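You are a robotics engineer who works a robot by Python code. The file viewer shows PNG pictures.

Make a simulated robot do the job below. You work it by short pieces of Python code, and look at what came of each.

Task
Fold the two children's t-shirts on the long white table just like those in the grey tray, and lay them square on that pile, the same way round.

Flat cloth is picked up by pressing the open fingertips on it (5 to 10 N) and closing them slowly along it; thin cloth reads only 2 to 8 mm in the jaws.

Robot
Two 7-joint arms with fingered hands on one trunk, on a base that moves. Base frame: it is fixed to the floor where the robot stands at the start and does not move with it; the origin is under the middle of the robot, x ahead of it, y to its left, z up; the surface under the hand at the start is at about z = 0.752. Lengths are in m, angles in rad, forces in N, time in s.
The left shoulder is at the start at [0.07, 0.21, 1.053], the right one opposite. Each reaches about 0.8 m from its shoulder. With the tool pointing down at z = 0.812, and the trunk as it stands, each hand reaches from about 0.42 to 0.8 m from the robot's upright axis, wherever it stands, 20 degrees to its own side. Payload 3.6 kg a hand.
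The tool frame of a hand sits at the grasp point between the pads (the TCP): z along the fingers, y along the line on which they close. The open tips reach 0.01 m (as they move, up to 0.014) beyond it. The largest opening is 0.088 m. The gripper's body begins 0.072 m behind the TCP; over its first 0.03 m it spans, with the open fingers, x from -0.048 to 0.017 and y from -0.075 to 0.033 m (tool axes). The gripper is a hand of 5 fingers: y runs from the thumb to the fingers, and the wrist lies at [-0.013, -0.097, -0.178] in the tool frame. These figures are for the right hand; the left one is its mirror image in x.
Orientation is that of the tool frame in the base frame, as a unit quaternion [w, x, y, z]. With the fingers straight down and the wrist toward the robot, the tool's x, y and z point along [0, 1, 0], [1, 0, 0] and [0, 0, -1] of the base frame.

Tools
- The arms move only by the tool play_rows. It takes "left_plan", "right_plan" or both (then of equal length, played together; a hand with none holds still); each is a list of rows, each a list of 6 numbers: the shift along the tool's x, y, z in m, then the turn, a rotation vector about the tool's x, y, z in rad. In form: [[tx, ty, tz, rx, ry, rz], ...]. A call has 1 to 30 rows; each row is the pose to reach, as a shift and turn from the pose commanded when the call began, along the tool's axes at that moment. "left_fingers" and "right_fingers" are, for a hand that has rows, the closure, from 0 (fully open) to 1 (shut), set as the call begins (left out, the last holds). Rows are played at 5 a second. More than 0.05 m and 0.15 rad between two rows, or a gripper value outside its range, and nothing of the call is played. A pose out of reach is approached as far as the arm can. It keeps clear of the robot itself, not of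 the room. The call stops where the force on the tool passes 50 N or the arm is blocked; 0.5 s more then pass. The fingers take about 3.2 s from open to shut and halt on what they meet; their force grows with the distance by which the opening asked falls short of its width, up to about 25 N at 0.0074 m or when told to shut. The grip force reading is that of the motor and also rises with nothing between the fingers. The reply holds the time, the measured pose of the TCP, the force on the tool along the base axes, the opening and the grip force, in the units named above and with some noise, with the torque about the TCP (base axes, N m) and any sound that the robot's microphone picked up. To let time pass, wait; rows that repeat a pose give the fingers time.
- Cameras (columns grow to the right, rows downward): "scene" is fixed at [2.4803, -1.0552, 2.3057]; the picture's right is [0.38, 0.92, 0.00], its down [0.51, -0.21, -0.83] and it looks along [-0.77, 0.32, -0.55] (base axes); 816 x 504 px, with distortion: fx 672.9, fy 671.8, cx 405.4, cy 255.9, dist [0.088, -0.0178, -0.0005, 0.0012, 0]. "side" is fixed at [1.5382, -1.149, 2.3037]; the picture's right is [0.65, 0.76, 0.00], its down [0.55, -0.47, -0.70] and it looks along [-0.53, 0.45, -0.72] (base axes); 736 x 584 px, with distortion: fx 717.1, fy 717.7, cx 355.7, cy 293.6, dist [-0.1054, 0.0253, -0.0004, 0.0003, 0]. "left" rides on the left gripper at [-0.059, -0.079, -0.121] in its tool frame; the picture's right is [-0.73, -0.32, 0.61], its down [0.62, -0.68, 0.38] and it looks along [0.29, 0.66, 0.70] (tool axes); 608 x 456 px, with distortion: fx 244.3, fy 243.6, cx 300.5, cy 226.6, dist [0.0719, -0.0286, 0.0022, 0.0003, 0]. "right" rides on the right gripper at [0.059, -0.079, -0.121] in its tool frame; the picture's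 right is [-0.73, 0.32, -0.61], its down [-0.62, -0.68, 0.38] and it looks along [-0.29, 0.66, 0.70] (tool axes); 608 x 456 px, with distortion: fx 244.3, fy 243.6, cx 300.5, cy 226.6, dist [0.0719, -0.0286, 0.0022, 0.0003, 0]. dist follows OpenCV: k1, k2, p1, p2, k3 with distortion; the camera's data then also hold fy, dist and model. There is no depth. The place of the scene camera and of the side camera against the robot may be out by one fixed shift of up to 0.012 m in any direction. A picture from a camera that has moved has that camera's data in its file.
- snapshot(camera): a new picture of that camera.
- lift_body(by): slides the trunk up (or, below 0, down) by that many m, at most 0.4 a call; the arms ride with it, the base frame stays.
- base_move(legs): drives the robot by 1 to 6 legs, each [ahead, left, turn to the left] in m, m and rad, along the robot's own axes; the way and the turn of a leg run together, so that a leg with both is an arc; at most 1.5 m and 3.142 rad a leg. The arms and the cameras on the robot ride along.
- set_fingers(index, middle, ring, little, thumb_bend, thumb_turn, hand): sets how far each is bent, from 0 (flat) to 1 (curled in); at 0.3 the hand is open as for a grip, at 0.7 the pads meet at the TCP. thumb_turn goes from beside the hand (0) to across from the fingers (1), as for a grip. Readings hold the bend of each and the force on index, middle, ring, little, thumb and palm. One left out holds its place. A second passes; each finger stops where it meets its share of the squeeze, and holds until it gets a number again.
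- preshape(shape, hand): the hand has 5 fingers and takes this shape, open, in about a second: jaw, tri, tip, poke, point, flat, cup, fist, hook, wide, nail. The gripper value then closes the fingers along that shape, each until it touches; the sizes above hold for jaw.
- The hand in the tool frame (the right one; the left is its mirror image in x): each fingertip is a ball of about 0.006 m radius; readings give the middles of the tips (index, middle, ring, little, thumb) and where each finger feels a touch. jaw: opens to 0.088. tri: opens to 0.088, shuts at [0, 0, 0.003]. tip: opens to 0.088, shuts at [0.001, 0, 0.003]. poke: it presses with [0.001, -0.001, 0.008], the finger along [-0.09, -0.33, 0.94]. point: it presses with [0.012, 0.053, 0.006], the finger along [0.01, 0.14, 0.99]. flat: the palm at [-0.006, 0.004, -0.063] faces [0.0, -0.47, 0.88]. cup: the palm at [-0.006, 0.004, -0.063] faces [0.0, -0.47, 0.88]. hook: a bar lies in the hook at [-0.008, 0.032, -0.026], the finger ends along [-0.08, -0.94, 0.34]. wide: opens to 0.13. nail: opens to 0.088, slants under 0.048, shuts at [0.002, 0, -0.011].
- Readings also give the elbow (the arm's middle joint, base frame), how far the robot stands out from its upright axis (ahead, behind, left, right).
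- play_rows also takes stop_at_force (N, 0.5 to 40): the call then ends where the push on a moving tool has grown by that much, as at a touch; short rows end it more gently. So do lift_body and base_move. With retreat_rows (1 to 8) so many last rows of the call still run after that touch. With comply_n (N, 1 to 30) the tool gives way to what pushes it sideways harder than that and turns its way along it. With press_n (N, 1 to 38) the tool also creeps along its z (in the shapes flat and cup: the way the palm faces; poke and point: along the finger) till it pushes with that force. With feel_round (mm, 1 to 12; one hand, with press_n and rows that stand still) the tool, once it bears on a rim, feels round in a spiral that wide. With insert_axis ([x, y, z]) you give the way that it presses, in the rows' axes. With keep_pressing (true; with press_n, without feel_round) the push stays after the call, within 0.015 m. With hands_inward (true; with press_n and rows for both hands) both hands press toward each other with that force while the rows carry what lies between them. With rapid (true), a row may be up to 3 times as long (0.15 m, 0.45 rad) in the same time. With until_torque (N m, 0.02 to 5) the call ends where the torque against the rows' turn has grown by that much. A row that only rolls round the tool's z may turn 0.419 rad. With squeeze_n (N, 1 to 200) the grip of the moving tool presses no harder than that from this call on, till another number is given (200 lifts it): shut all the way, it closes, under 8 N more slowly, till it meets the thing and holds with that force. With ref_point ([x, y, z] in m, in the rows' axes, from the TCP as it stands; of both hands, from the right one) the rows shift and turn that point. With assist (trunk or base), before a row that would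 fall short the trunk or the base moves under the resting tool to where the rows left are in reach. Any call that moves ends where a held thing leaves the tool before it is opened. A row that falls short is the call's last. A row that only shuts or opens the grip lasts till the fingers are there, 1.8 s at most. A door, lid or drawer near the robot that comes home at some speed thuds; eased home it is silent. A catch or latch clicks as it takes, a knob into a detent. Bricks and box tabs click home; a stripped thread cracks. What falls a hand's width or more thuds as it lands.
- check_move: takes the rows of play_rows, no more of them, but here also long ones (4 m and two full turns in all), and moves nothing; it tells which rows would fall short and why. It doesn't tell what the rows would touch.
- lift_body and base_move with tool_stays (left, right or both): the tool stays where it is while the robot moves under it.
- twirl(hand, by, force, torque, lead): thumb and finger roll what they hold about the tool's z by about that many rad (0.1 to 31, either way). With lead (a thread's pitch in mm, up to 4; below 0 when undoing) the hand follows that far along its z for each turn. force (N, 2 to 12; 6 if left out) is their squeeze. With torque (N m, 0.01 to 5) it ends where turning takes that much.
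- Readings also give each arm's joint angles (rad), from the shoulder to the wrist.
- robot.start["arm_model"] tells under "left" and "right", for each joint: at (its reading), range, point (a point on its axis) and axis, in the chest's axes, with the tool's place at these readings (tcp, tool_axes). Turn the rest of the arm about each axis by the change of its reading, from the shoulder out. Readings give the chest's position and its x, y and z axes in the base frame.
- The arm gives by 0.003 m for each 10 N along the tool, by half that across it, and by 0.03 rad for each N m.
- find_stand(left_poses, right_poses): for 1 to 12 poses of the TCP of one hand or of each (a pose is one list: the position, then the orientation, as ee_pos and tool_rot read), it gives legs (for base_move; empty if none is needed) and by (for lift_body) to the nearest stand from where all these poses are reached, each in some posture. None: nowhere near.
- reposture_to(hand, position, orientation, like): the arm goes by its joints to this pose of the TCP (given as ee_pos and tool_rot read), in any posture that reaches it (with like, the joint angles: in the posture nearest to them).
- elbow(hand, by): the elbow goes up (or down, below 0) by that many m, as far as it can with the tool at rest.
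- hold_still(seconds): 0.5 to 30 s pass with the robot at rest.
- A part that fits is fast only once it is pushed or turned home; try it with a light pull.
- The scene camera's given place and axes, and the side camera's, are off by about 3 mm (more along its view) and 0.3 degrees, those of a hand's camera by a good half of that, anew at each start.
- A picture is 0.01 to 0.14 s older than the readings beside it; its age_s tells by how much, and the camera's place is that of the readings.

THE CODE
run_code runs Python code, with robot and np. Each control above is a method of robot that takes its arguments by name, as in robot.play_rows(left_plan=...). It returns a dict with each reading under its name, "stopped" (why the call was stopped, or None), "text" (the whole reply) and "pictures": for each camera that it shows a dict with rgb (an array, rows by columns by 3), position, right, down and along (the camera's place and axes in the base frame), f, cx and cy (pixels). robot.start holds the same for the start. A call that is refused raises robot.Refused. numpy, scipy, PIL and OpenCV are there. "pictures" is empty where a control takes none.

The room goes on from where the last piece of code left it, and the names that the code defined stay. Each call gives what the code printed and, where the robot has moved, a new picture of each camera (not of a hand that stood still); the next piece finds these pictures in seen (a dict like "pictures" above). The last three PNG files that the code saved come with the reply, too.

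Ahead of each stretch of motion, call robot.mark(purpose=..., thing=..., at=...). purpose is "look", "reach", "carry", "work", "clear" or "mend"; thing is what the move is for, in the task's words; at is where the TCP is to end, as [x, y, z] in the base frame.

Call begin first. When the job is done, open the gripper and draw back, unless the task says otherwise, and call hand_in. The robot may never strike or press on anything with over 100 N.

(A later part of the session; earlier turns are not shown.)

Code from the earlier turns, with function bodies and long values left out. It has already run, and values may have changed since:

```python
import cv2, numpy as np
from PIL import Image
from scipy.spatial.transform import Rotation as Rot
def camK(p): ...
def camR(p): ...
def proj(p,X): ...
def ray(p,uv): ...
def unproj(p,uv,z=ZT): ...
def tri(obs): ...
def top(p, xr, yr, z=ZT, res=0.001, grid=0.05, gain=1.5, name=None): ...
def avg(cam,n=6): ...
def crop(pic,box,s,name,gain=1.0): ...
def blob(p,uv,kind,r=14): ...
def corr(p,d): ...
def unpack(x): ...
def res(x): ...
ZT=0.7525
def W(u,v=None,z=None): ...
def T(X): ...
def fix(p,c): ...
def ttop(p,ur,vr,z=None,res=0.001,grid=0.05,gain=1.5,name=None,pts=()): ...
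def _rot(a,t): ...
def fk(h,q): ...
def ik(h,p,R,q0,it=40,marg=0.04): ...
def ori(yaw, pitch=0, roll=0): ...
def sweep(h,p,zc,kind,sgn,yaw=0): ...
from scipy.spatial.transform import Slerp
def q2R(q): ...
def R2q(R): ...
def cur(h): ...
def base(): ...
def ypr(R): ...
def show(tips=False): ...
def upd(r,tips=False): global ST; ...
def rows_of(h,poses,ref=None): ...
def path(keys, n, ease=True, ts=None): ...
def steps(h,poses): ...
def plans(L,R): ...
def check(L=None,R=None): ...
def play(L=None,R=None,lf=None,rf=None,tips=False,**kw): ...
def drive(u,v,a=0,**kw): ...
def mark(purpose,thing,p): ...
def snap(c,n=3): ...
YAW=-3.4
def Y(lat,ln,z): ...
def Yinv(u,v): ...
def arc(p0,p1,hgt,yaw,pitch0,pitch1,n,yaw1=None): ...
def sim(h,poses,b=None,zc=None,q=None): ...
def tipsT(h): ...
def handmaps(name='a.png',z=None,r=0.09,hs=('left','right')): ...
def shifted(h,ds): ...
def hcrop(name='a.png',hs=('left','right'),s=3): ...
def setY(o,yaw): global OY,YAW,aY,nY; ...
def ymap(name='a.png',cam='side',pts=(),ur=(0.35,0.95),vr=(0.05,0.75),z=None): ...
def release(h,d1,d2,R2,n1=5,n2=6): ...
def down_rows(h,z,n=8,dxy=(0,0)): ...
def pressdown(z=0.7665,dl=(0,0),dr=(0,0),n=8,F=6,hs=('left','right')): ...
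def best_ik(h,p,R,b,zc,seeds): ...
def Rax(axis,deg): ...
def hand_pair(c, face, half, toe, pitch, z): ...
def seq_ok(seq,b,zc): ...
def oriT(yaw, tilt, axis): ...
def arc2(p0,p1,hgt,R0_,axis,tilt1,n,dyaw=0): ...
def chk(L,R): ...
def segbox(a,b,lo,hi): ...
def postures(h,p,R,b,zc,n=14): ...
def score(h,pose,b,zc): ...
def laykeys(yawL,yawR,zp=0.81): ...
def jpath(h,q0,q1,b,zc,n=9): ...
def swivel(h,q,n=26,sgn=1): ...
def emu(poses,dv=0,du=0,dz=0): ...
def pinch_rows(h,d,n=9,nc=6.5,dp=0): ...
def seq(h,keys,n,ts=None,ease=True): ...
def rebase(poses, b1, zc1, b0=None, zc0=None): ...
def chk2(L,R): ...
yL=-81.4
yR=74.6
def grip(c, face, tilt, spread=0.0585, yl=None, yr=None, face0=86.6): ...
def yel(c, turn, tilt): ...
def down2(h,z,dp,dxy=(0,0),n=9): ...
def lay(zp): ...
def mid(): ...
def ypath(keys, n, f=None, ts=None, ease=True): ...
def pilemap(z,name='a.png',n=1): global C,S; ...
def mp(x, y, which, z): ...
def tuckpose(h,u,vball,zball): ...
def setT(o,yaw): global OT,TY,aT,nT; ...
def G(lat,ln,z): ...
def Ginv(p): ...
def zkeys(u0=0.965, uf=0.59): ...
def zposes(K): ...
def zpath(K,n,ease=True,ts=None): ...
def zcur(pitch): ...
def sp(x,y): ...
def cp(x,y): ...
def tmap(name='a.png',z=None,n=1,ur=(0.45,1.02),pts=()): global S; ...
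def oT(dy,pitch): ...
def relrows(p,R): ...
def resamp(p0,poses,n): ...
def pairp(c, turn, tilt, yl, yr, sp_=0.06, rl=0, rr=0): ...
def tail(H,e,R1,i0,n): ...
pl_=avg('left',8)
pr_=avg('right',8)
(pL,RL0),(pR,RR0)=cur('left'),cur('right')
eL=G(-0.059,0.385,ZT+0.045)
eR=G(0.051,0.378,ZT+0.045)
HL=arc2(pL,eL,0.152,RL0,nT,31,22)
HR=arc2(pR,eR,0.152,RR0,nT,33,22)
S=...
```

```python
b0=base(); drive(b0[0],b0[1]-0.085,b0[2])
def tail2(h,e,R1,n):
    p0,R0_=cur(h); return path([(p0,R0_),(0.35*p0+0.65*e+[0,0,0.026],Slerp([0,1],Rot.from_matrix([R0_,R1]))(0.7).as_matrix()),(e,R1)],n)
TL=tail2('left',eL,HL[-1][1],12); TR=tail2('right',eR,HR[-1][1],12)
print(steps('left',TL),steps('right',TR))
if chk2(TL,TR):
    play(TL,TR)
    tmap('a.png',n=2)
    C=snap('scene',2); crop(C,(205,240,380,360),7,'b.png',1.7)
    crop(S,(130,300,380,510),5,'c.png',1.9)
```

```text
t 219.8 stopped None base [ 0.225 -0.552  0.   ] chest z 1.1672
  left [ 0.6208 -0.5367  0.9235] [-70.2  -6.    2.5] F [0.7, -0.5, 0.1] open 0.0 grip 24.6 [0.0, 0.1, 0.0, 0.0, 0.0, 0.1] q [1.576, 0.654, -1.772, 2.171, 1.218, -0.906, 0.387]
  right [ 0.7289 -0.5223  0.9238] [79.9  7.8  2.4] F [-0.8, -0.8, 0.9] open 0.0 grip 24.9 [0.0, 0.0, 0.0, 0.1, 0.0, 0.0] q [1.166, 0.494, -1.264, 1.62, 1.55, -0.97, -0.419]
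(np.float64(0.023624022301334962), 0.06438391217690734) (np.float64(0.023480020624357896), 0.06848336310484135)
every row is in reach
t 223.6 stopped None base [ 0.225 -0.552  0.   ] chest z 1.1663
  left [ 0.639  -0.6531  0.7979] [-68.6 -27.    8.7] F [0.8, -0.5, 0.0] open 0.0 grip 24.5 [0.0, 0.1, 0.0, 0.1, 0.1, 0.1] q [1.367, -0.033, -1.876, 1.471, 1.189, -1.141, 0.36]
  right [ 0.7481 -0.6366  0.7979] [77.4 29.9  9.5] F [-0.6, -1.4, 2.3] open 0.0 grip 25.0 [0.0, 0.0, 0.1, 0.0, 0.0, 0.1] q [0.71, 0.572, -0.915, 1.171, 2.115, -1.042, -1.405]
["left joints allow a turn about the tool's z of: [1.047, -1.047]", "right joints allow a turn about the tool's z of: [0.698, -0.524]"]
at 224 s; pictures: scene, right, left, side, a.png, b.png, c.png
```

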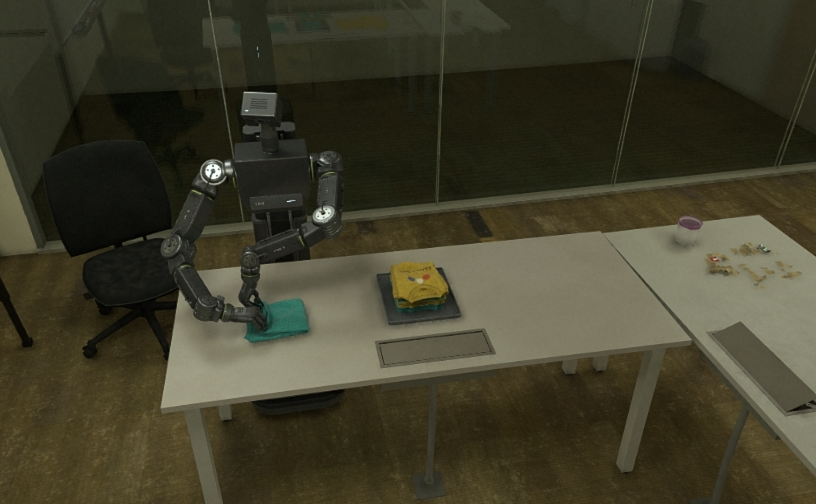

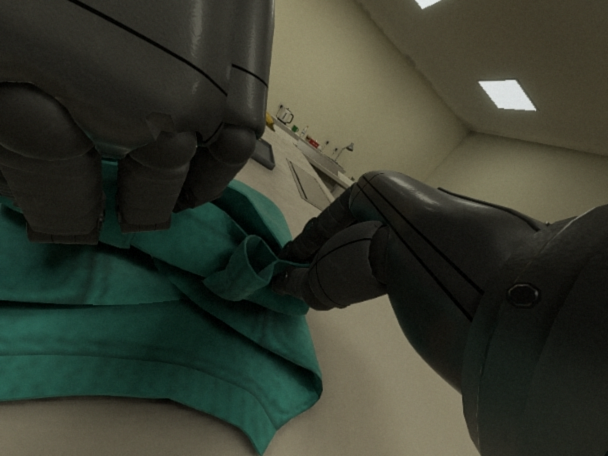

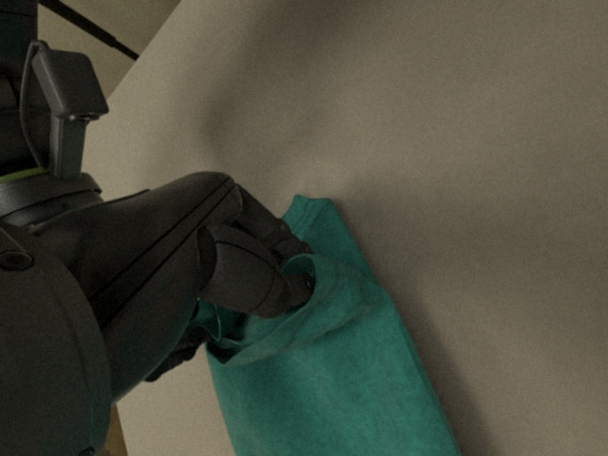

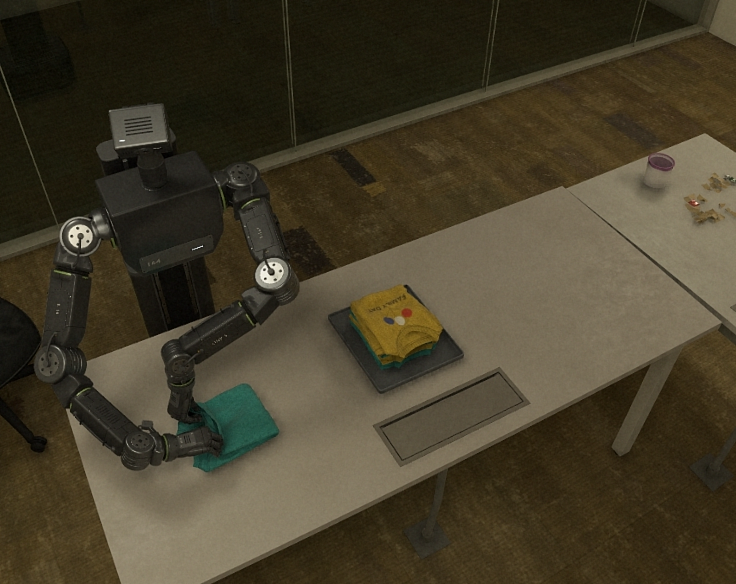

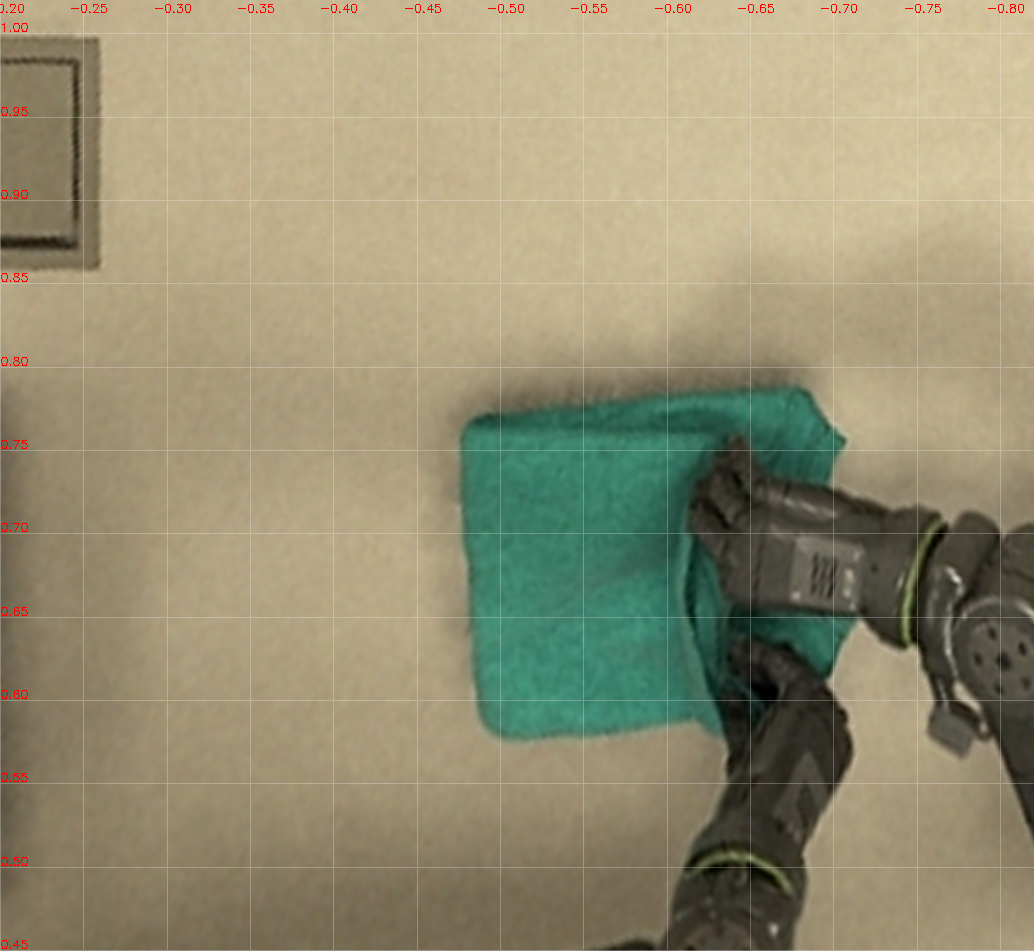

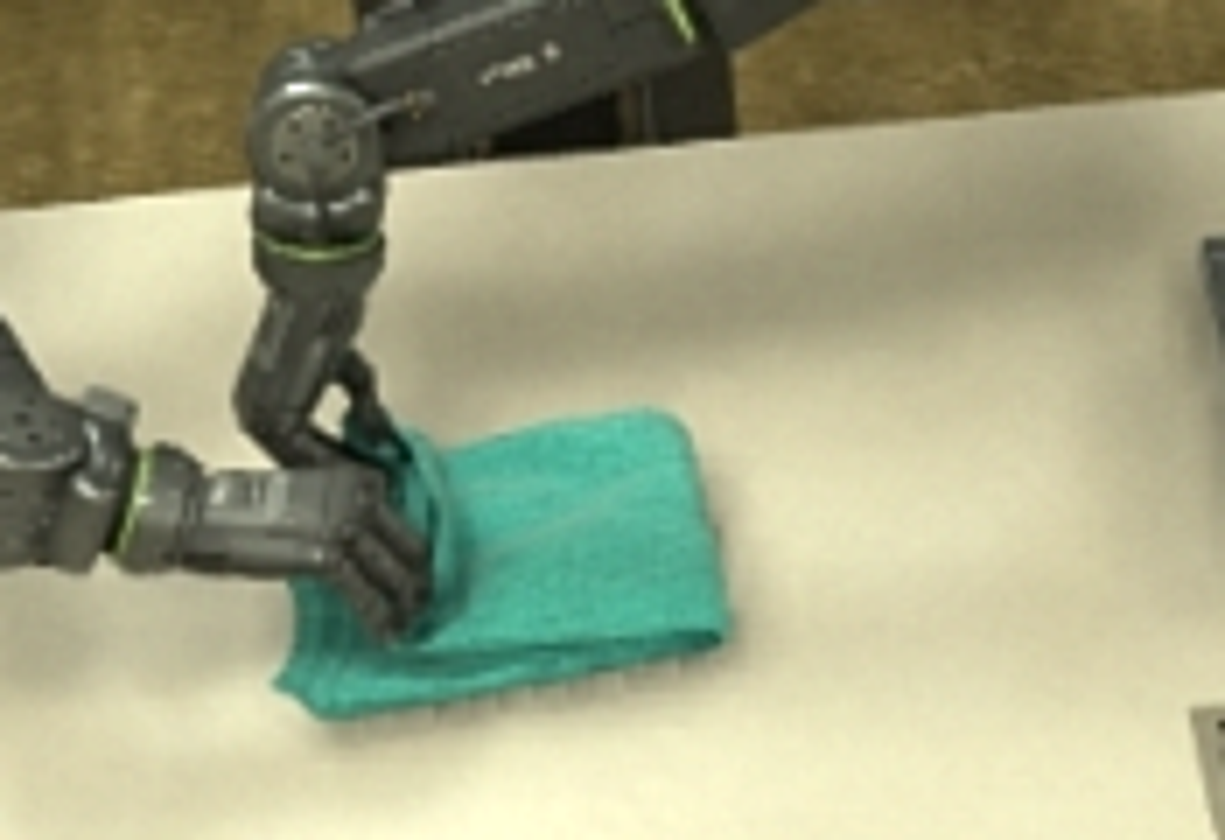

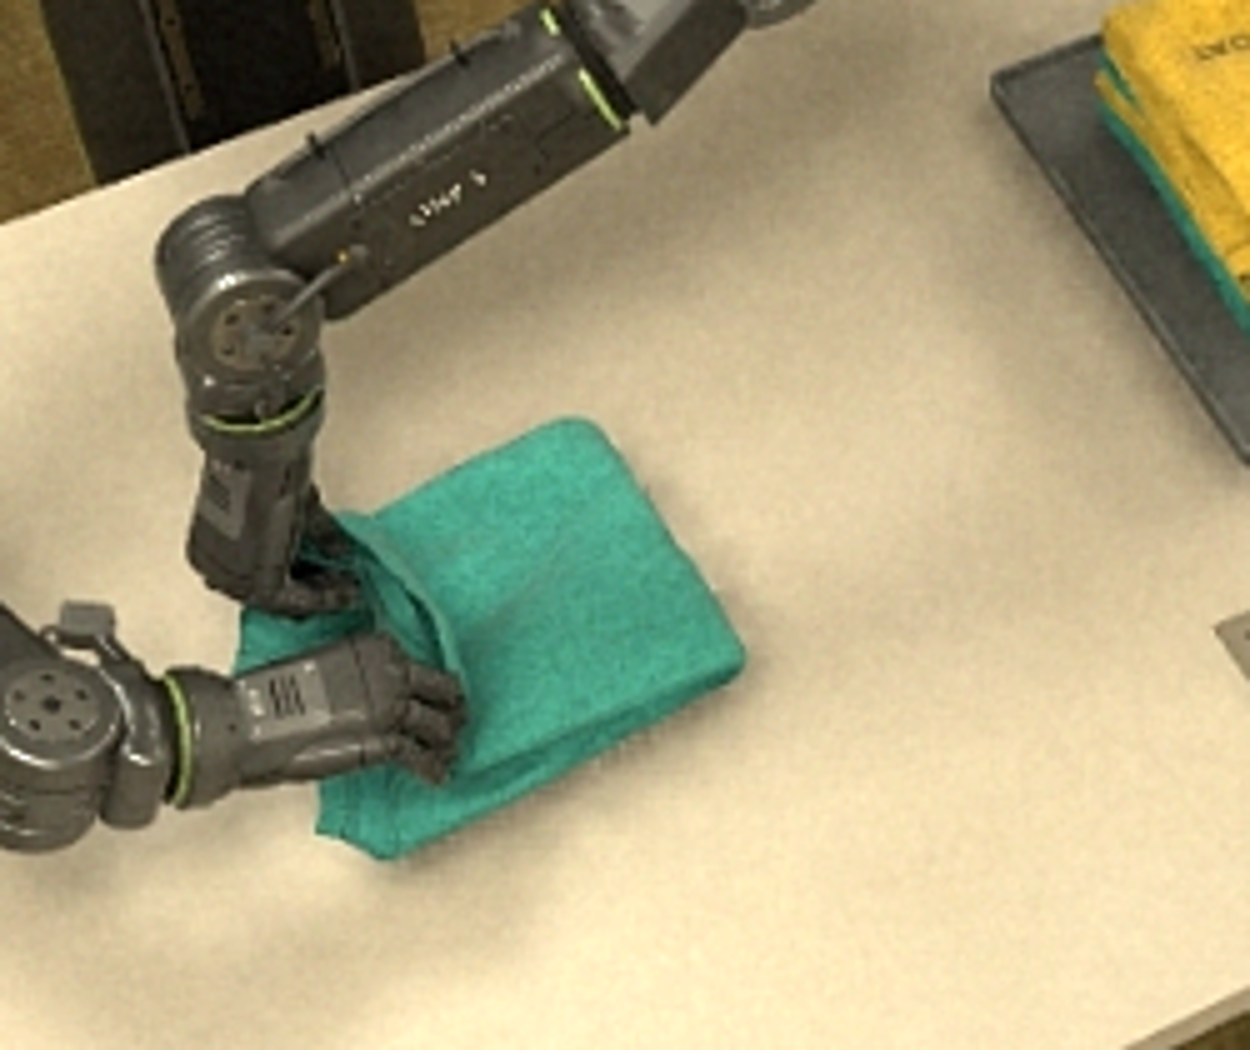

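```python
def rel(h,keys,n,ts=None,ease=True):
    p,R=cur(h); return path([(p,R)]+[(p+a*aT+l*nT+[0,0,z],Rax(nT,t)@R) for a,l,z,t in keys],n,ts=ts,ease=ease)
L1=rel('left',[(0.015,0.001,-0.009,2)],4); R1=rel('right',[(0.016,0.003,-0.009,2)],4)
def after(P,keys,n,ts=None):
    p,R=P; return path([(p,R)]+[(p+a*aT+l*nT+[0,0,z],Rax(nT,t)@R) for a,l,z,t in keys],n,ts=ts,ease=False)
kk=[(0.012,0,0.001,0),(0.035,0,0.005,0),(0.058,0,0.018,0),(0.066,0,0.04,-3)]
L2=after(L1[-1],kk,10,ts=[0,.25,.55,.8,1]); R2=after(R1[-1],kk,10,ts=[0,.25,.55,.8,1])
ok=chk2(L1+L2,R1+R2)
```

```text
every row is in reach
at 224 s; pictures: scene, side
```

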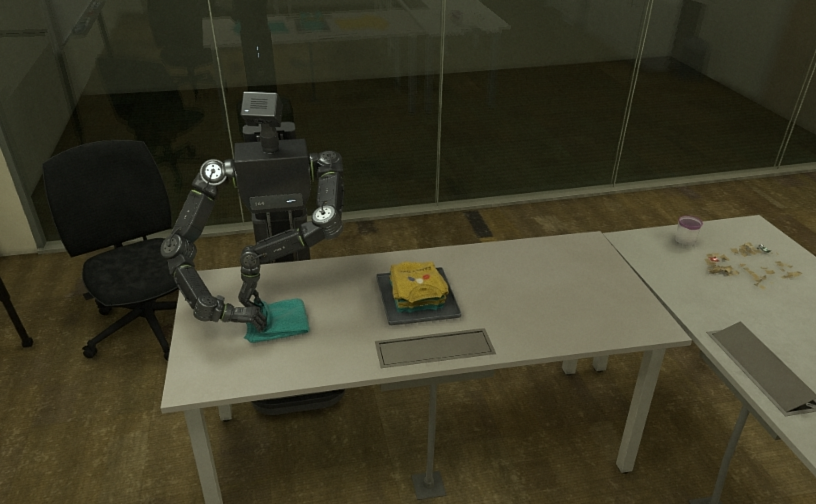

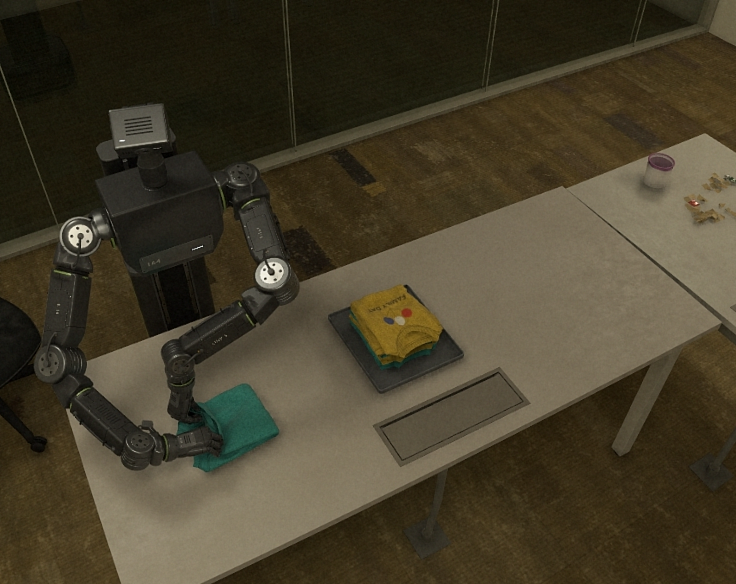

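```python
play(L1,R1)
mark('clear','teal t-shirt',L2[-1][0])
play(L2,R2,lf=0.58,rf=0.58)
tmap('a.png',n=2)
C=snap('scene',2); crop(C,(205,240,380,360),7,'b.png',1.7)
crop(S,(130,300,380,510),5,'c.png',1.9)
```

```text
t 224.8 stopped None base [ 0.225 -0.552  0.   ] chest z 1.1669
  left [ 0.6412 -0.6677  0.789 ] [-68.  -28.8   9.7] F [1.2, -0.5, 0.5] open 0.0 grip 25.1 [0.0, 0.1, 0.1, 0.1, 0.0, 0.1] q [1.257, -0.087, -1.78, 1.363, 1.105, -1.243, 0.29]
  right [ 0.7521 -0.651   0.789 ] [77.  31.9 10.5] F [-0.6, -1.0, 2.4] open 0.0 grip 25.3 [0.0, 0.0, 0.0, 0.0, 0.1, 0.1] q [0.702, 0.55, -0.881, 1.066, 2.162, -1.11, -1.494]
["left joints allow a turn about the tool's z of: [0.873, -0.873]", "right joints allow a turn about the tool's z of: [0.698, -0.349]"]
t 227.6 stopped None base [ 0.225 -0.552  0.   ] chest z 1.1676
  left [ 0.6477 -0.7341  0.8293] [-68.7 -26.2   8.3] F [1.1, -0.8, -0.3] open 0.0378 grip 0.0 [0.1, 0.0, 0.1, 0.1, 0.0, 0.0] q [1.267, -0.264, -1.669, 1.154, 1.138, -1.283, 0.211]
  right [ 0.7584 -0.7187  0.8283] [77.5 29.2  9.2] F [-0.3, -1.3, 2.0] open 0.0378 grip 0.1 [0.0, 0.0, 0.0, 0.1, 0.1, 0.0] q [0.759, 0.695, -0.874, 1.117, 2.192, -1.199, -1.449]
["left joints allow a turn about the tool's z of: [0.524, -0.698]", "right joints allow a turn about the tool's z of: [0.873, -0.349]"]
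at 228 s; pictures: scene, right, left, side, a.png, b.png, c.png
```

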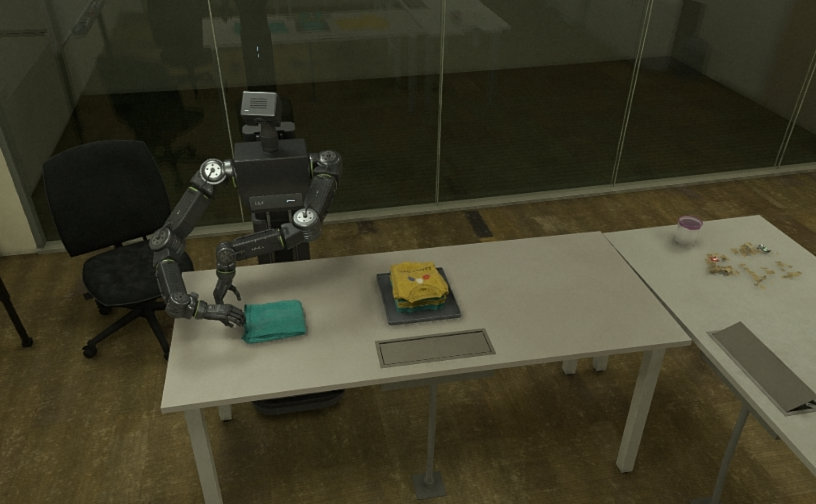

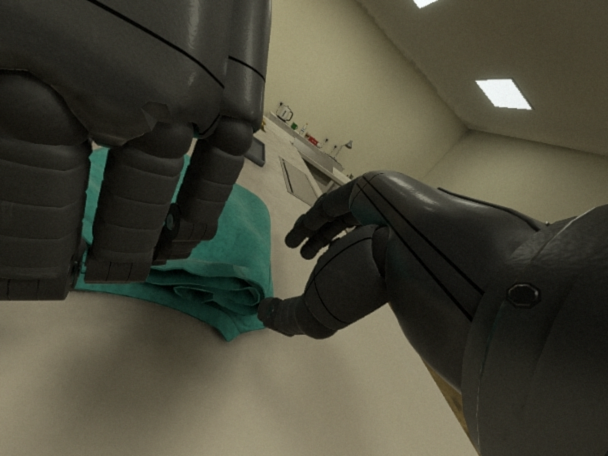

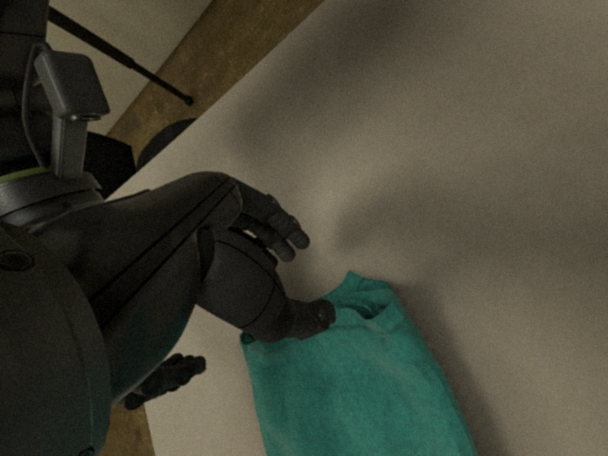

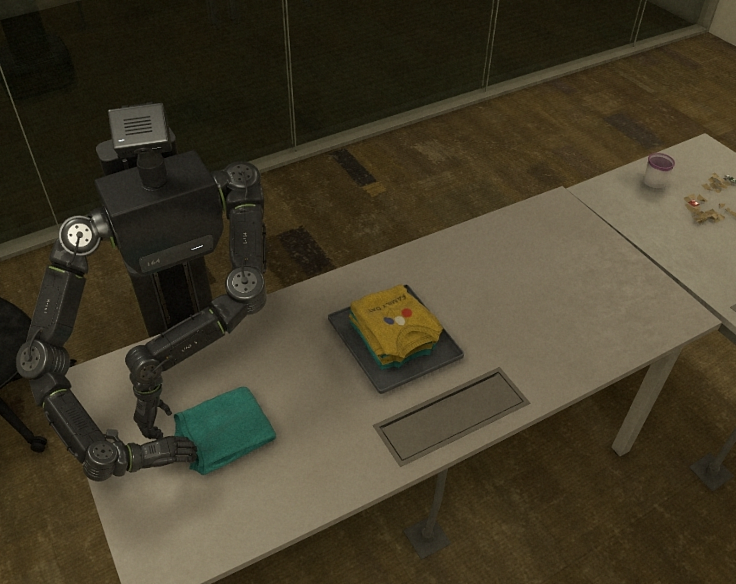

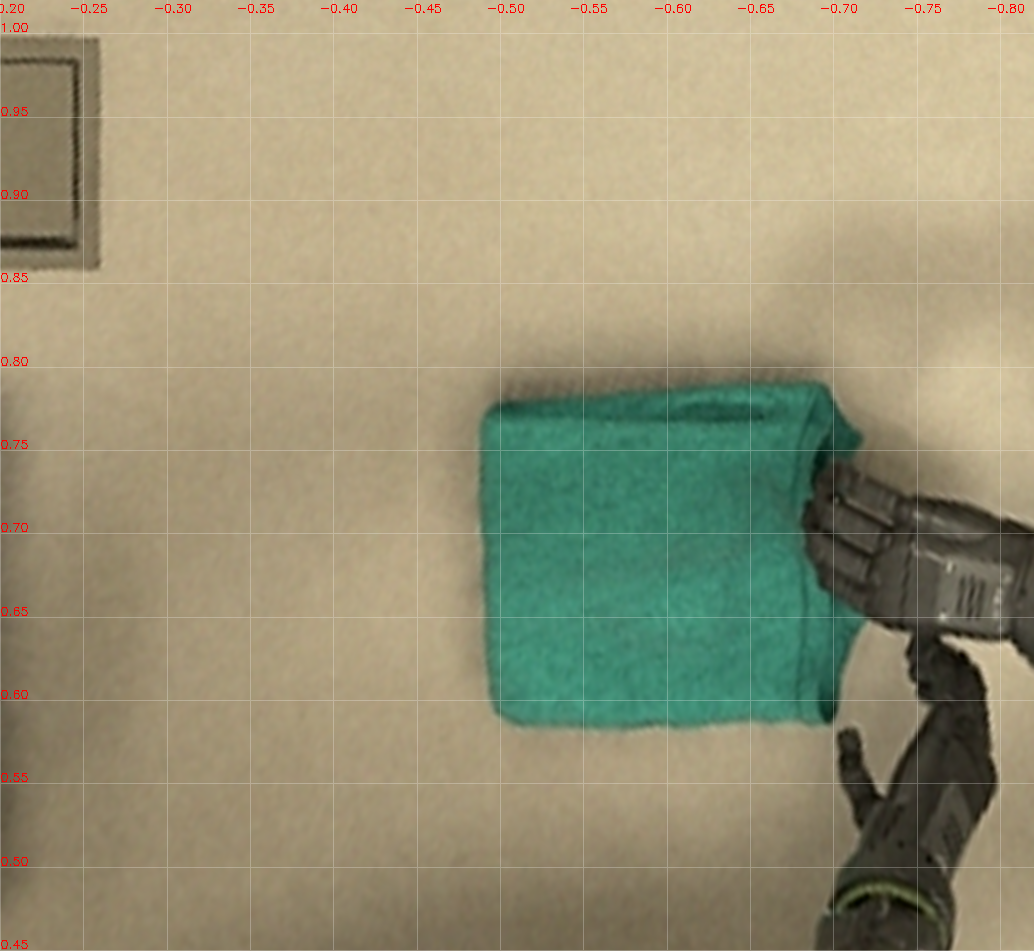

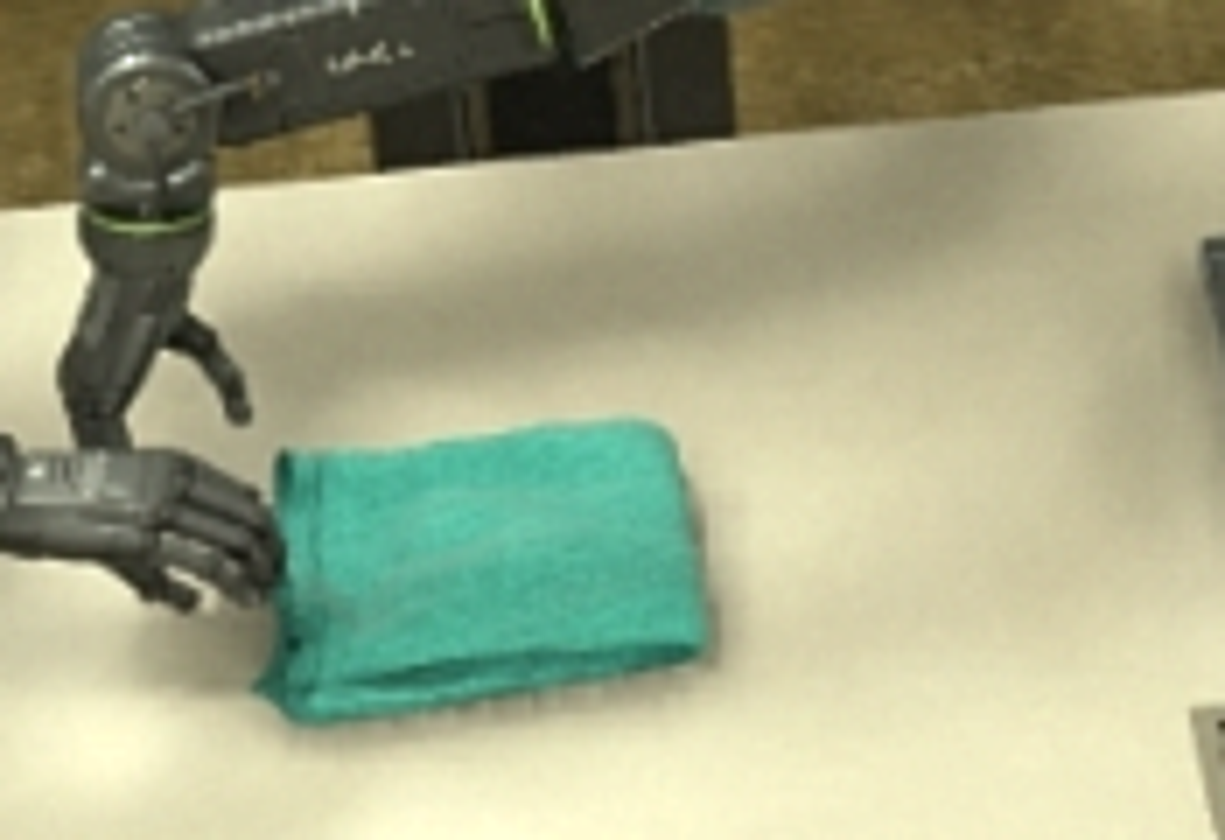

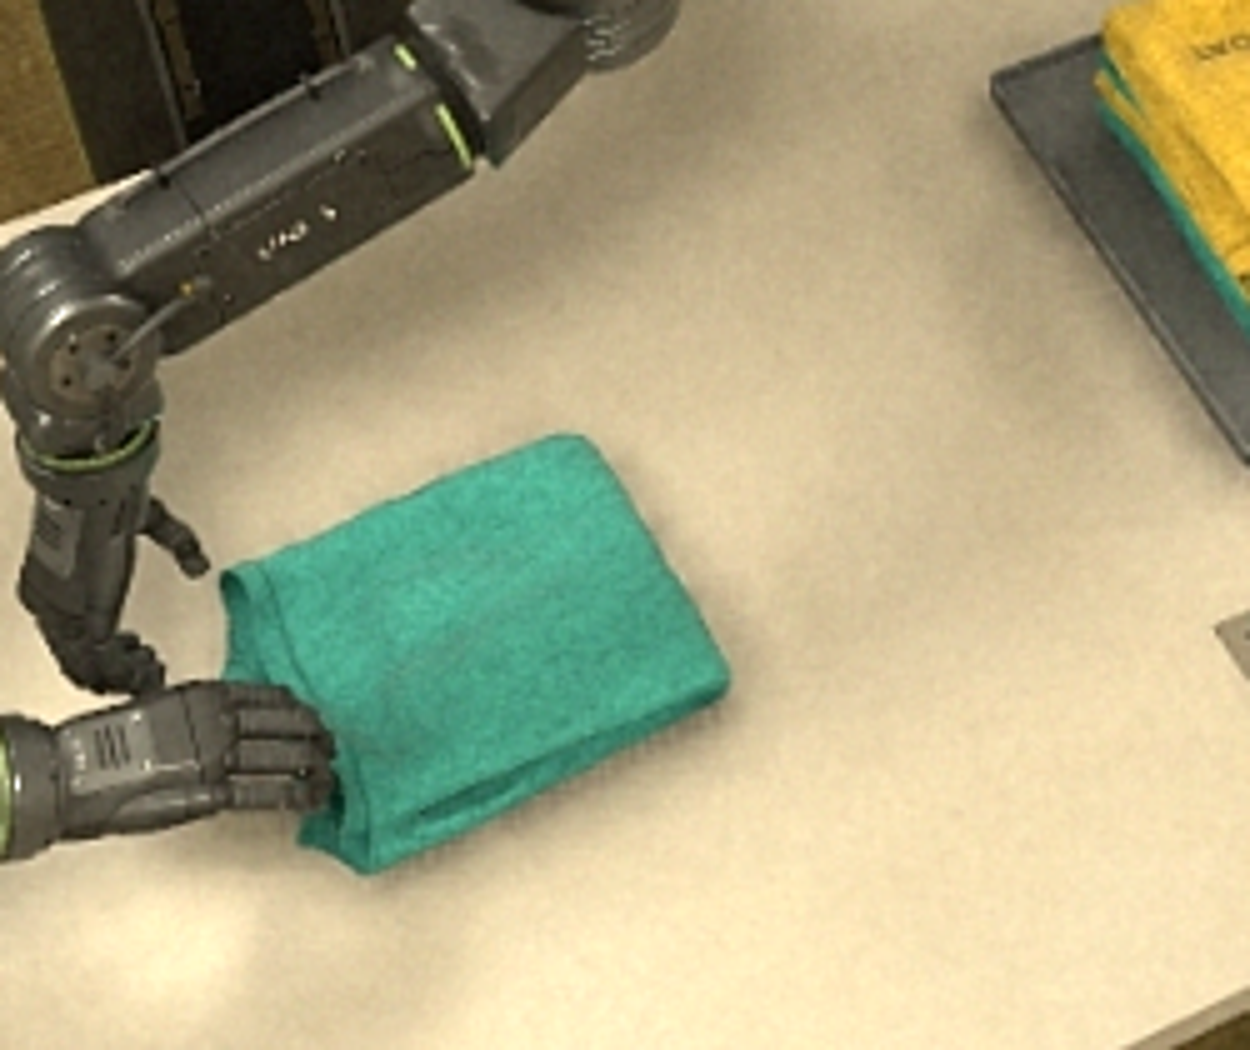

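```python
S=snap('side',6); C=snap('scene',6); PL=avg('left',4); PR=avg('right',4)
ims=[]
for z in (0.765,0.78):
    ims.append(np.hstack([ttop(p,(0.56,0.83),(-0.76,-0.45),z=z,res=0.0005,grid=0.02,gain=1.6) for p in (S,C,PL)]))
Image.fromarray(np.vstack(ims)).save('a.png')
crop(PR,(60,130,330,360),4.5,'b.png',2.0)
print(yL,yR,YAW)
```

```text
-81.4 74.6 -3.4
at 228 s; pictures: a.png, b.png
```

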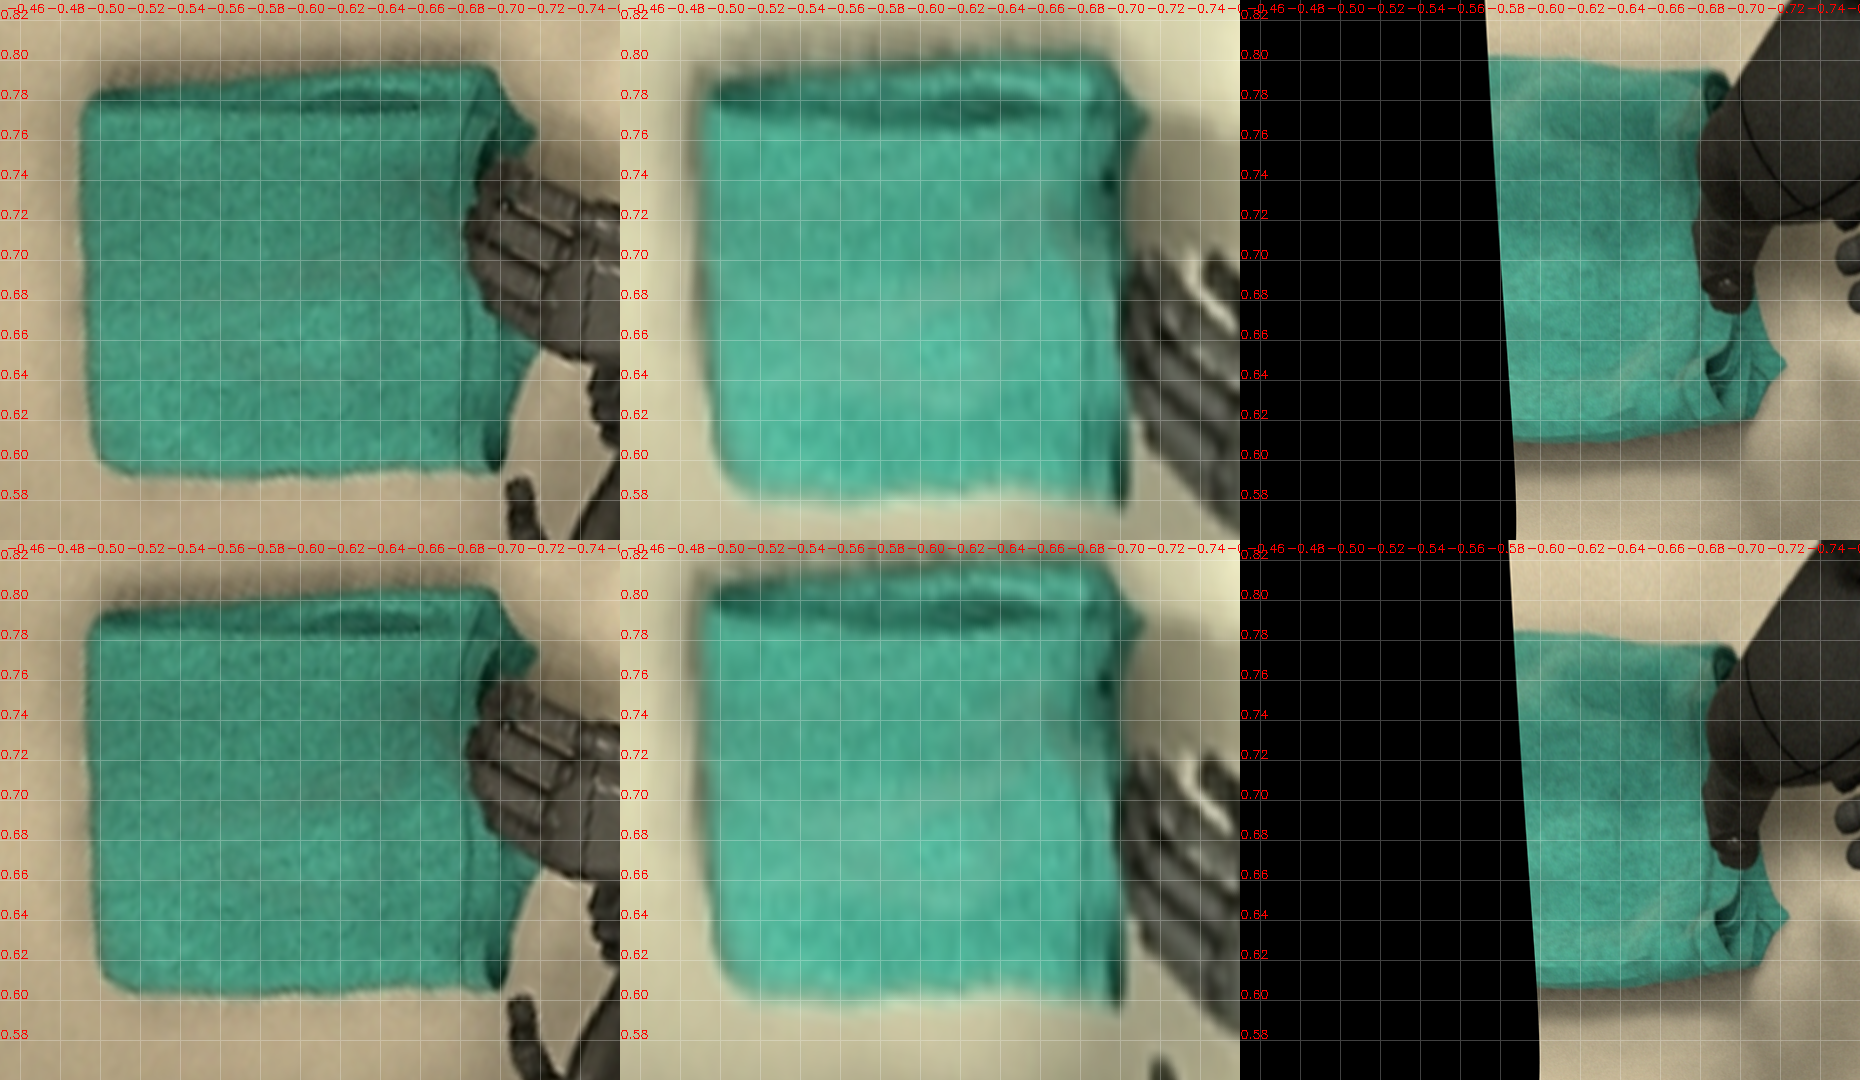

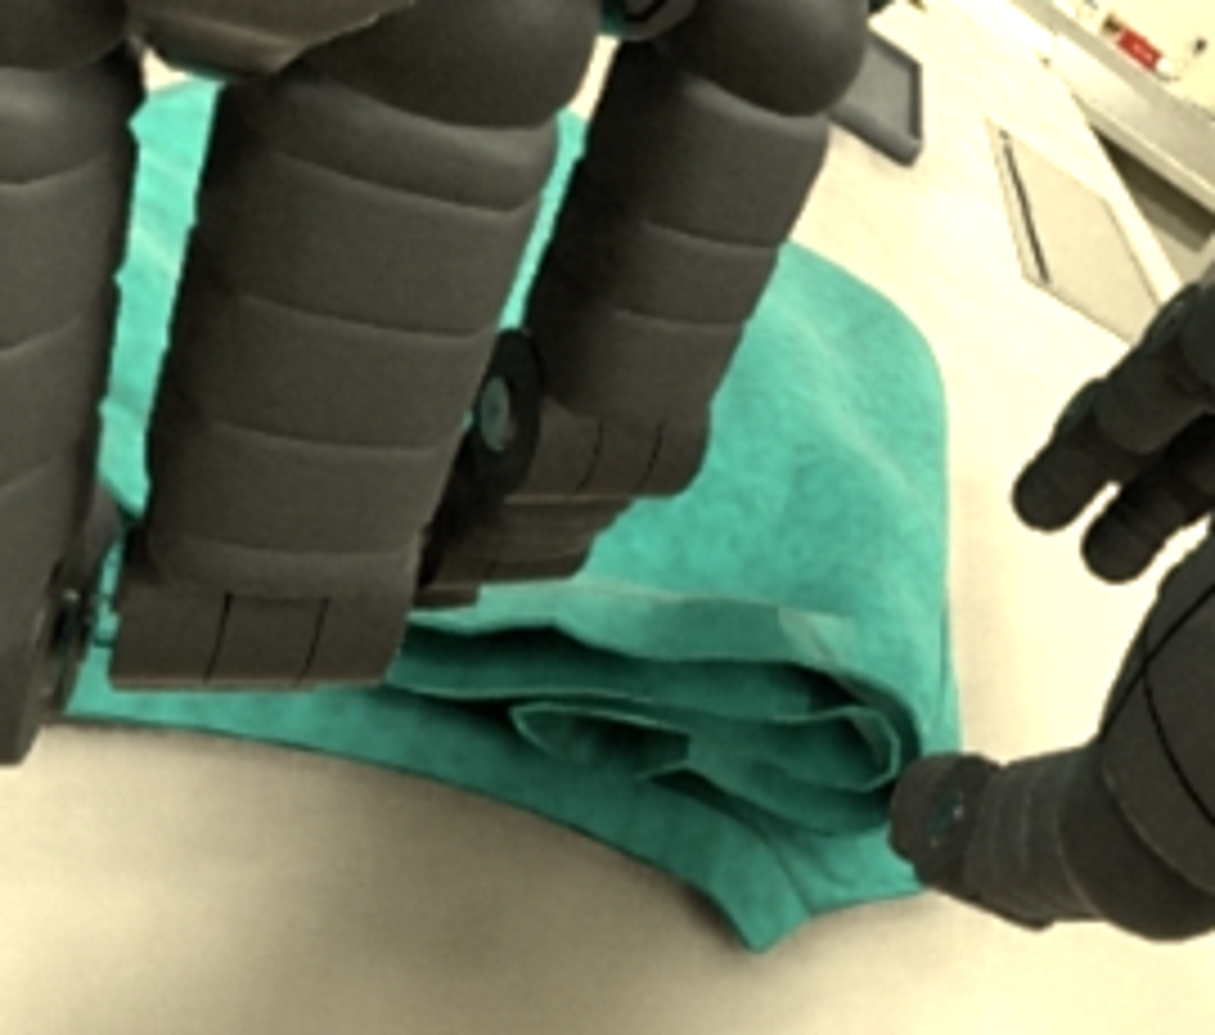

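```python
setT((0.692,-0.496),3.2)
RtL=ori(TY-78,9); RtR=ori(TY+78,-3); SP=0.057
def tel(c,turn,tilt):
    Rz=Rax([0,0,1],turn); n=Rz@nT; Rp=Rax(n,tilt); c=np.array(c,float)
    return (c-SP*n,Rp@Rz@RtL),(c+SP*n,Rp@Rz@RtR)
c0=G(-0.003,0.011,0.768)
hv=tel(c0+[0,0,0.05],0,0)
BL=path([cur('left'),(0.5*(cur('left')[0]+hv[0][0])+[0,0,0.022],Slerp([0,1],Rot.from_matrix([cur('left')[1],hv[0][1]]))(0.55).as_matrix()),hv[0]],12)
BR=path([cur('right'),(0.5*(cur('right')[0]+hv[1][0])+[0,0,0.022],Slerp([0,1],Rot.from_matrix([cur('right')[1],hv[1][1]]))(0.55).as_matrix()),hv[1]],12)
print(steps('left',BL),steps('right',BR))
seqp=[tel(c0,0,0),tel(G(-0.003,0.03,0.768),0,0),tel(G(-0.003,0.06,0.85),0,0),tel(G(-0.003,0.11,0.93),0,0)]
chk2(BL+[s[0] for s in seqp],BR+[s[1] for s in seqp])
def laykeysT(zp): return [(0.66,-0.12,zp+0.245,-70,8),(0.79,-0.056,zp+0.225,-93.2,20),(0.795,-0.056,zp+0.17,-93.2,28),(0.73,-0.056,zp+0.16,-93.2,30),(0.63,-0.056,zp+0.10,-93.2,33),(0.535,-0.056,zp+0.035,-93.2,35),(0.50,-0.056,zp+0.045,-93.2,35),(0.47,-0.056,zp+0.10,-93.2,20)]
for b1,zc1 in [((0.2,0.085,-0.6),1.28),((0.2,0.06,-0.5),1.28),((0.18,0.085,-0.6),1.25)]:
    print(b1,zc1)
    P=[tel(k[:3],k[3],k[4]) for k in laykeysT(0.838)]
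    chk2([BL[5],BL[-1],seqp[0][0],seqp[-1][0]]+rebase([p[0] for p in P],b1,zc1),[BR[5],BR[-1],seqp[0][1],seqp[-1][1]]+rebase([p[1] for p in P],b1,zc1))
```

```text
(np.float64(0.031447117704425494), 0.09504175847629408) (np.float64(0.03014515908925053), 0.08727891339023607)
every row is in reach
(0.2, 0.085, -0.6) 1.28
every row is in reach
(0.2, 0.06, -0.5) 1.28
every row is in reach
(0.18, 0.085, -0.6) 1.25
every row is in reach
at 228 s; pictures: scene, side
```

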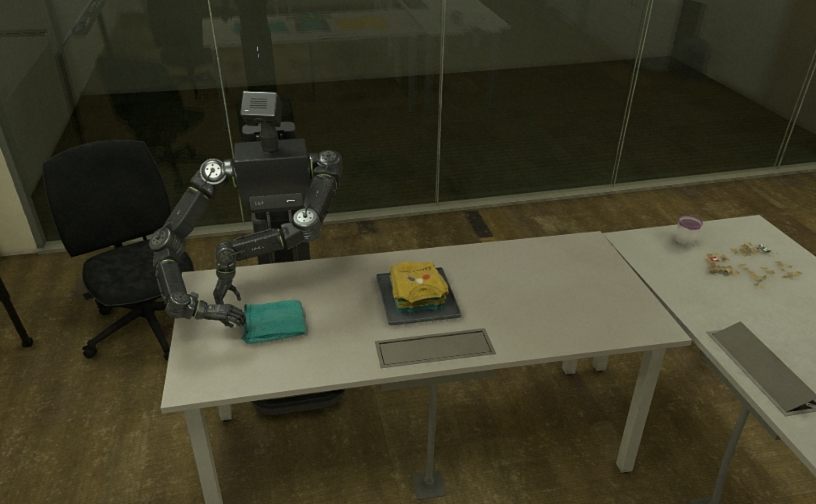

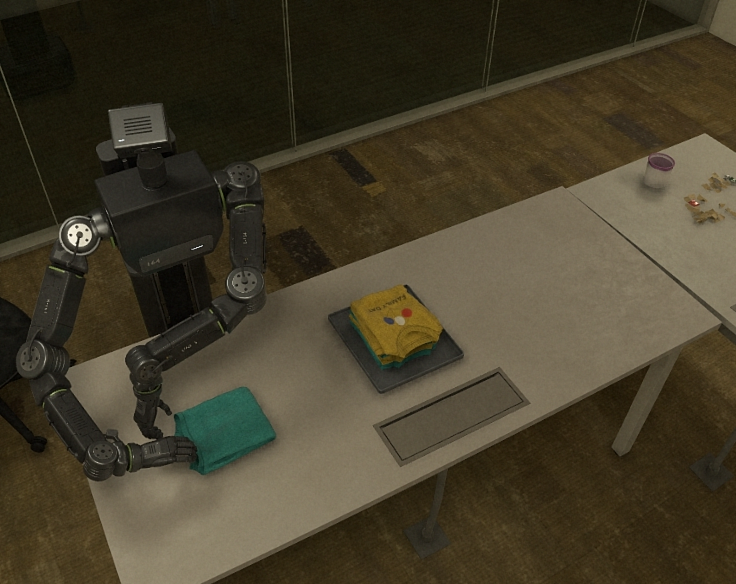

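```python
SP=0.0585
hv=tel(c0+[0,0,0.05],0,0)
def via(h,goal,up,n):
    p,R=cur(h); return path([(p,R),(0.5*(p+goal[0])+[0,0,up],Slerp([0,1],Rot.from_matrix([R,goal[1]]))(0.55).as_matrix()),goal],n)
BL=via('left',hv[0],0.022,12); BR=via('right',hv[1],0.022,12)
if chk2(BL,BR):
    mark('reach','folded teal t-shirt',tel(c0,0,0)[0][0])
    play(BL,BR)
    handmaps('a.png',z=0.768,r=0.1)
    tmap('b.png',n=2,z=0.768)
    print(tipsT('left').round(3)); print(tipsT('right').round(3))
```

```text
every row is in reach
t 231.3 stopped None base [ 0.225 -0.552  0.   ] chest z 1.1667
  left [ 0.6312 -0.5104  0.8172] [-74.8   9.2  -0.3] F [0.0, 0.1, -0.1] open 0.0378 grip 0.1 [0.0, 0.0, 0.0, 0.0, 0.0, 0.0] q [1.082, 0.834, -1.63, 2.007, 1.175, -0.536, -0.12]
  right [ 0.7471 -0.5036  0.8175] [81.2 -3.2 -0.4] F [-0.4, -0.1, 0.4] open 0.0378 grip 0.0 [0.1, 0.1, 0.1, 0.1, 0.0, 0.0] q [1.094, 0.293, -1.372, 1.323, 1.389, -0.972, -0.517]
["left joints allow a turn about the tool's z of: [1.92, -1.222]", "right joints allow a turn about the tool's z of: [1.222, -0.873]"]
[[ 0.633 -0.536  0.818]
 [ 0.647 -0.531  0.818]
 [ 0.659 -0.529  0.821]
 [ 0.673 -0.525  0.832]
 [ 0.625 -0.487  0.812]]
[[ 0.747 -0.48   0.813]
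 [ 0.76  -0.481  0.813]
 [ 0.774 -0.483  0.816]
 [ 0.787 -0.483  0.826]
 [ 0.743 -0.529  0.817]]
at 231 s; pictures: scene, right, left, side, a.png, b.png
```

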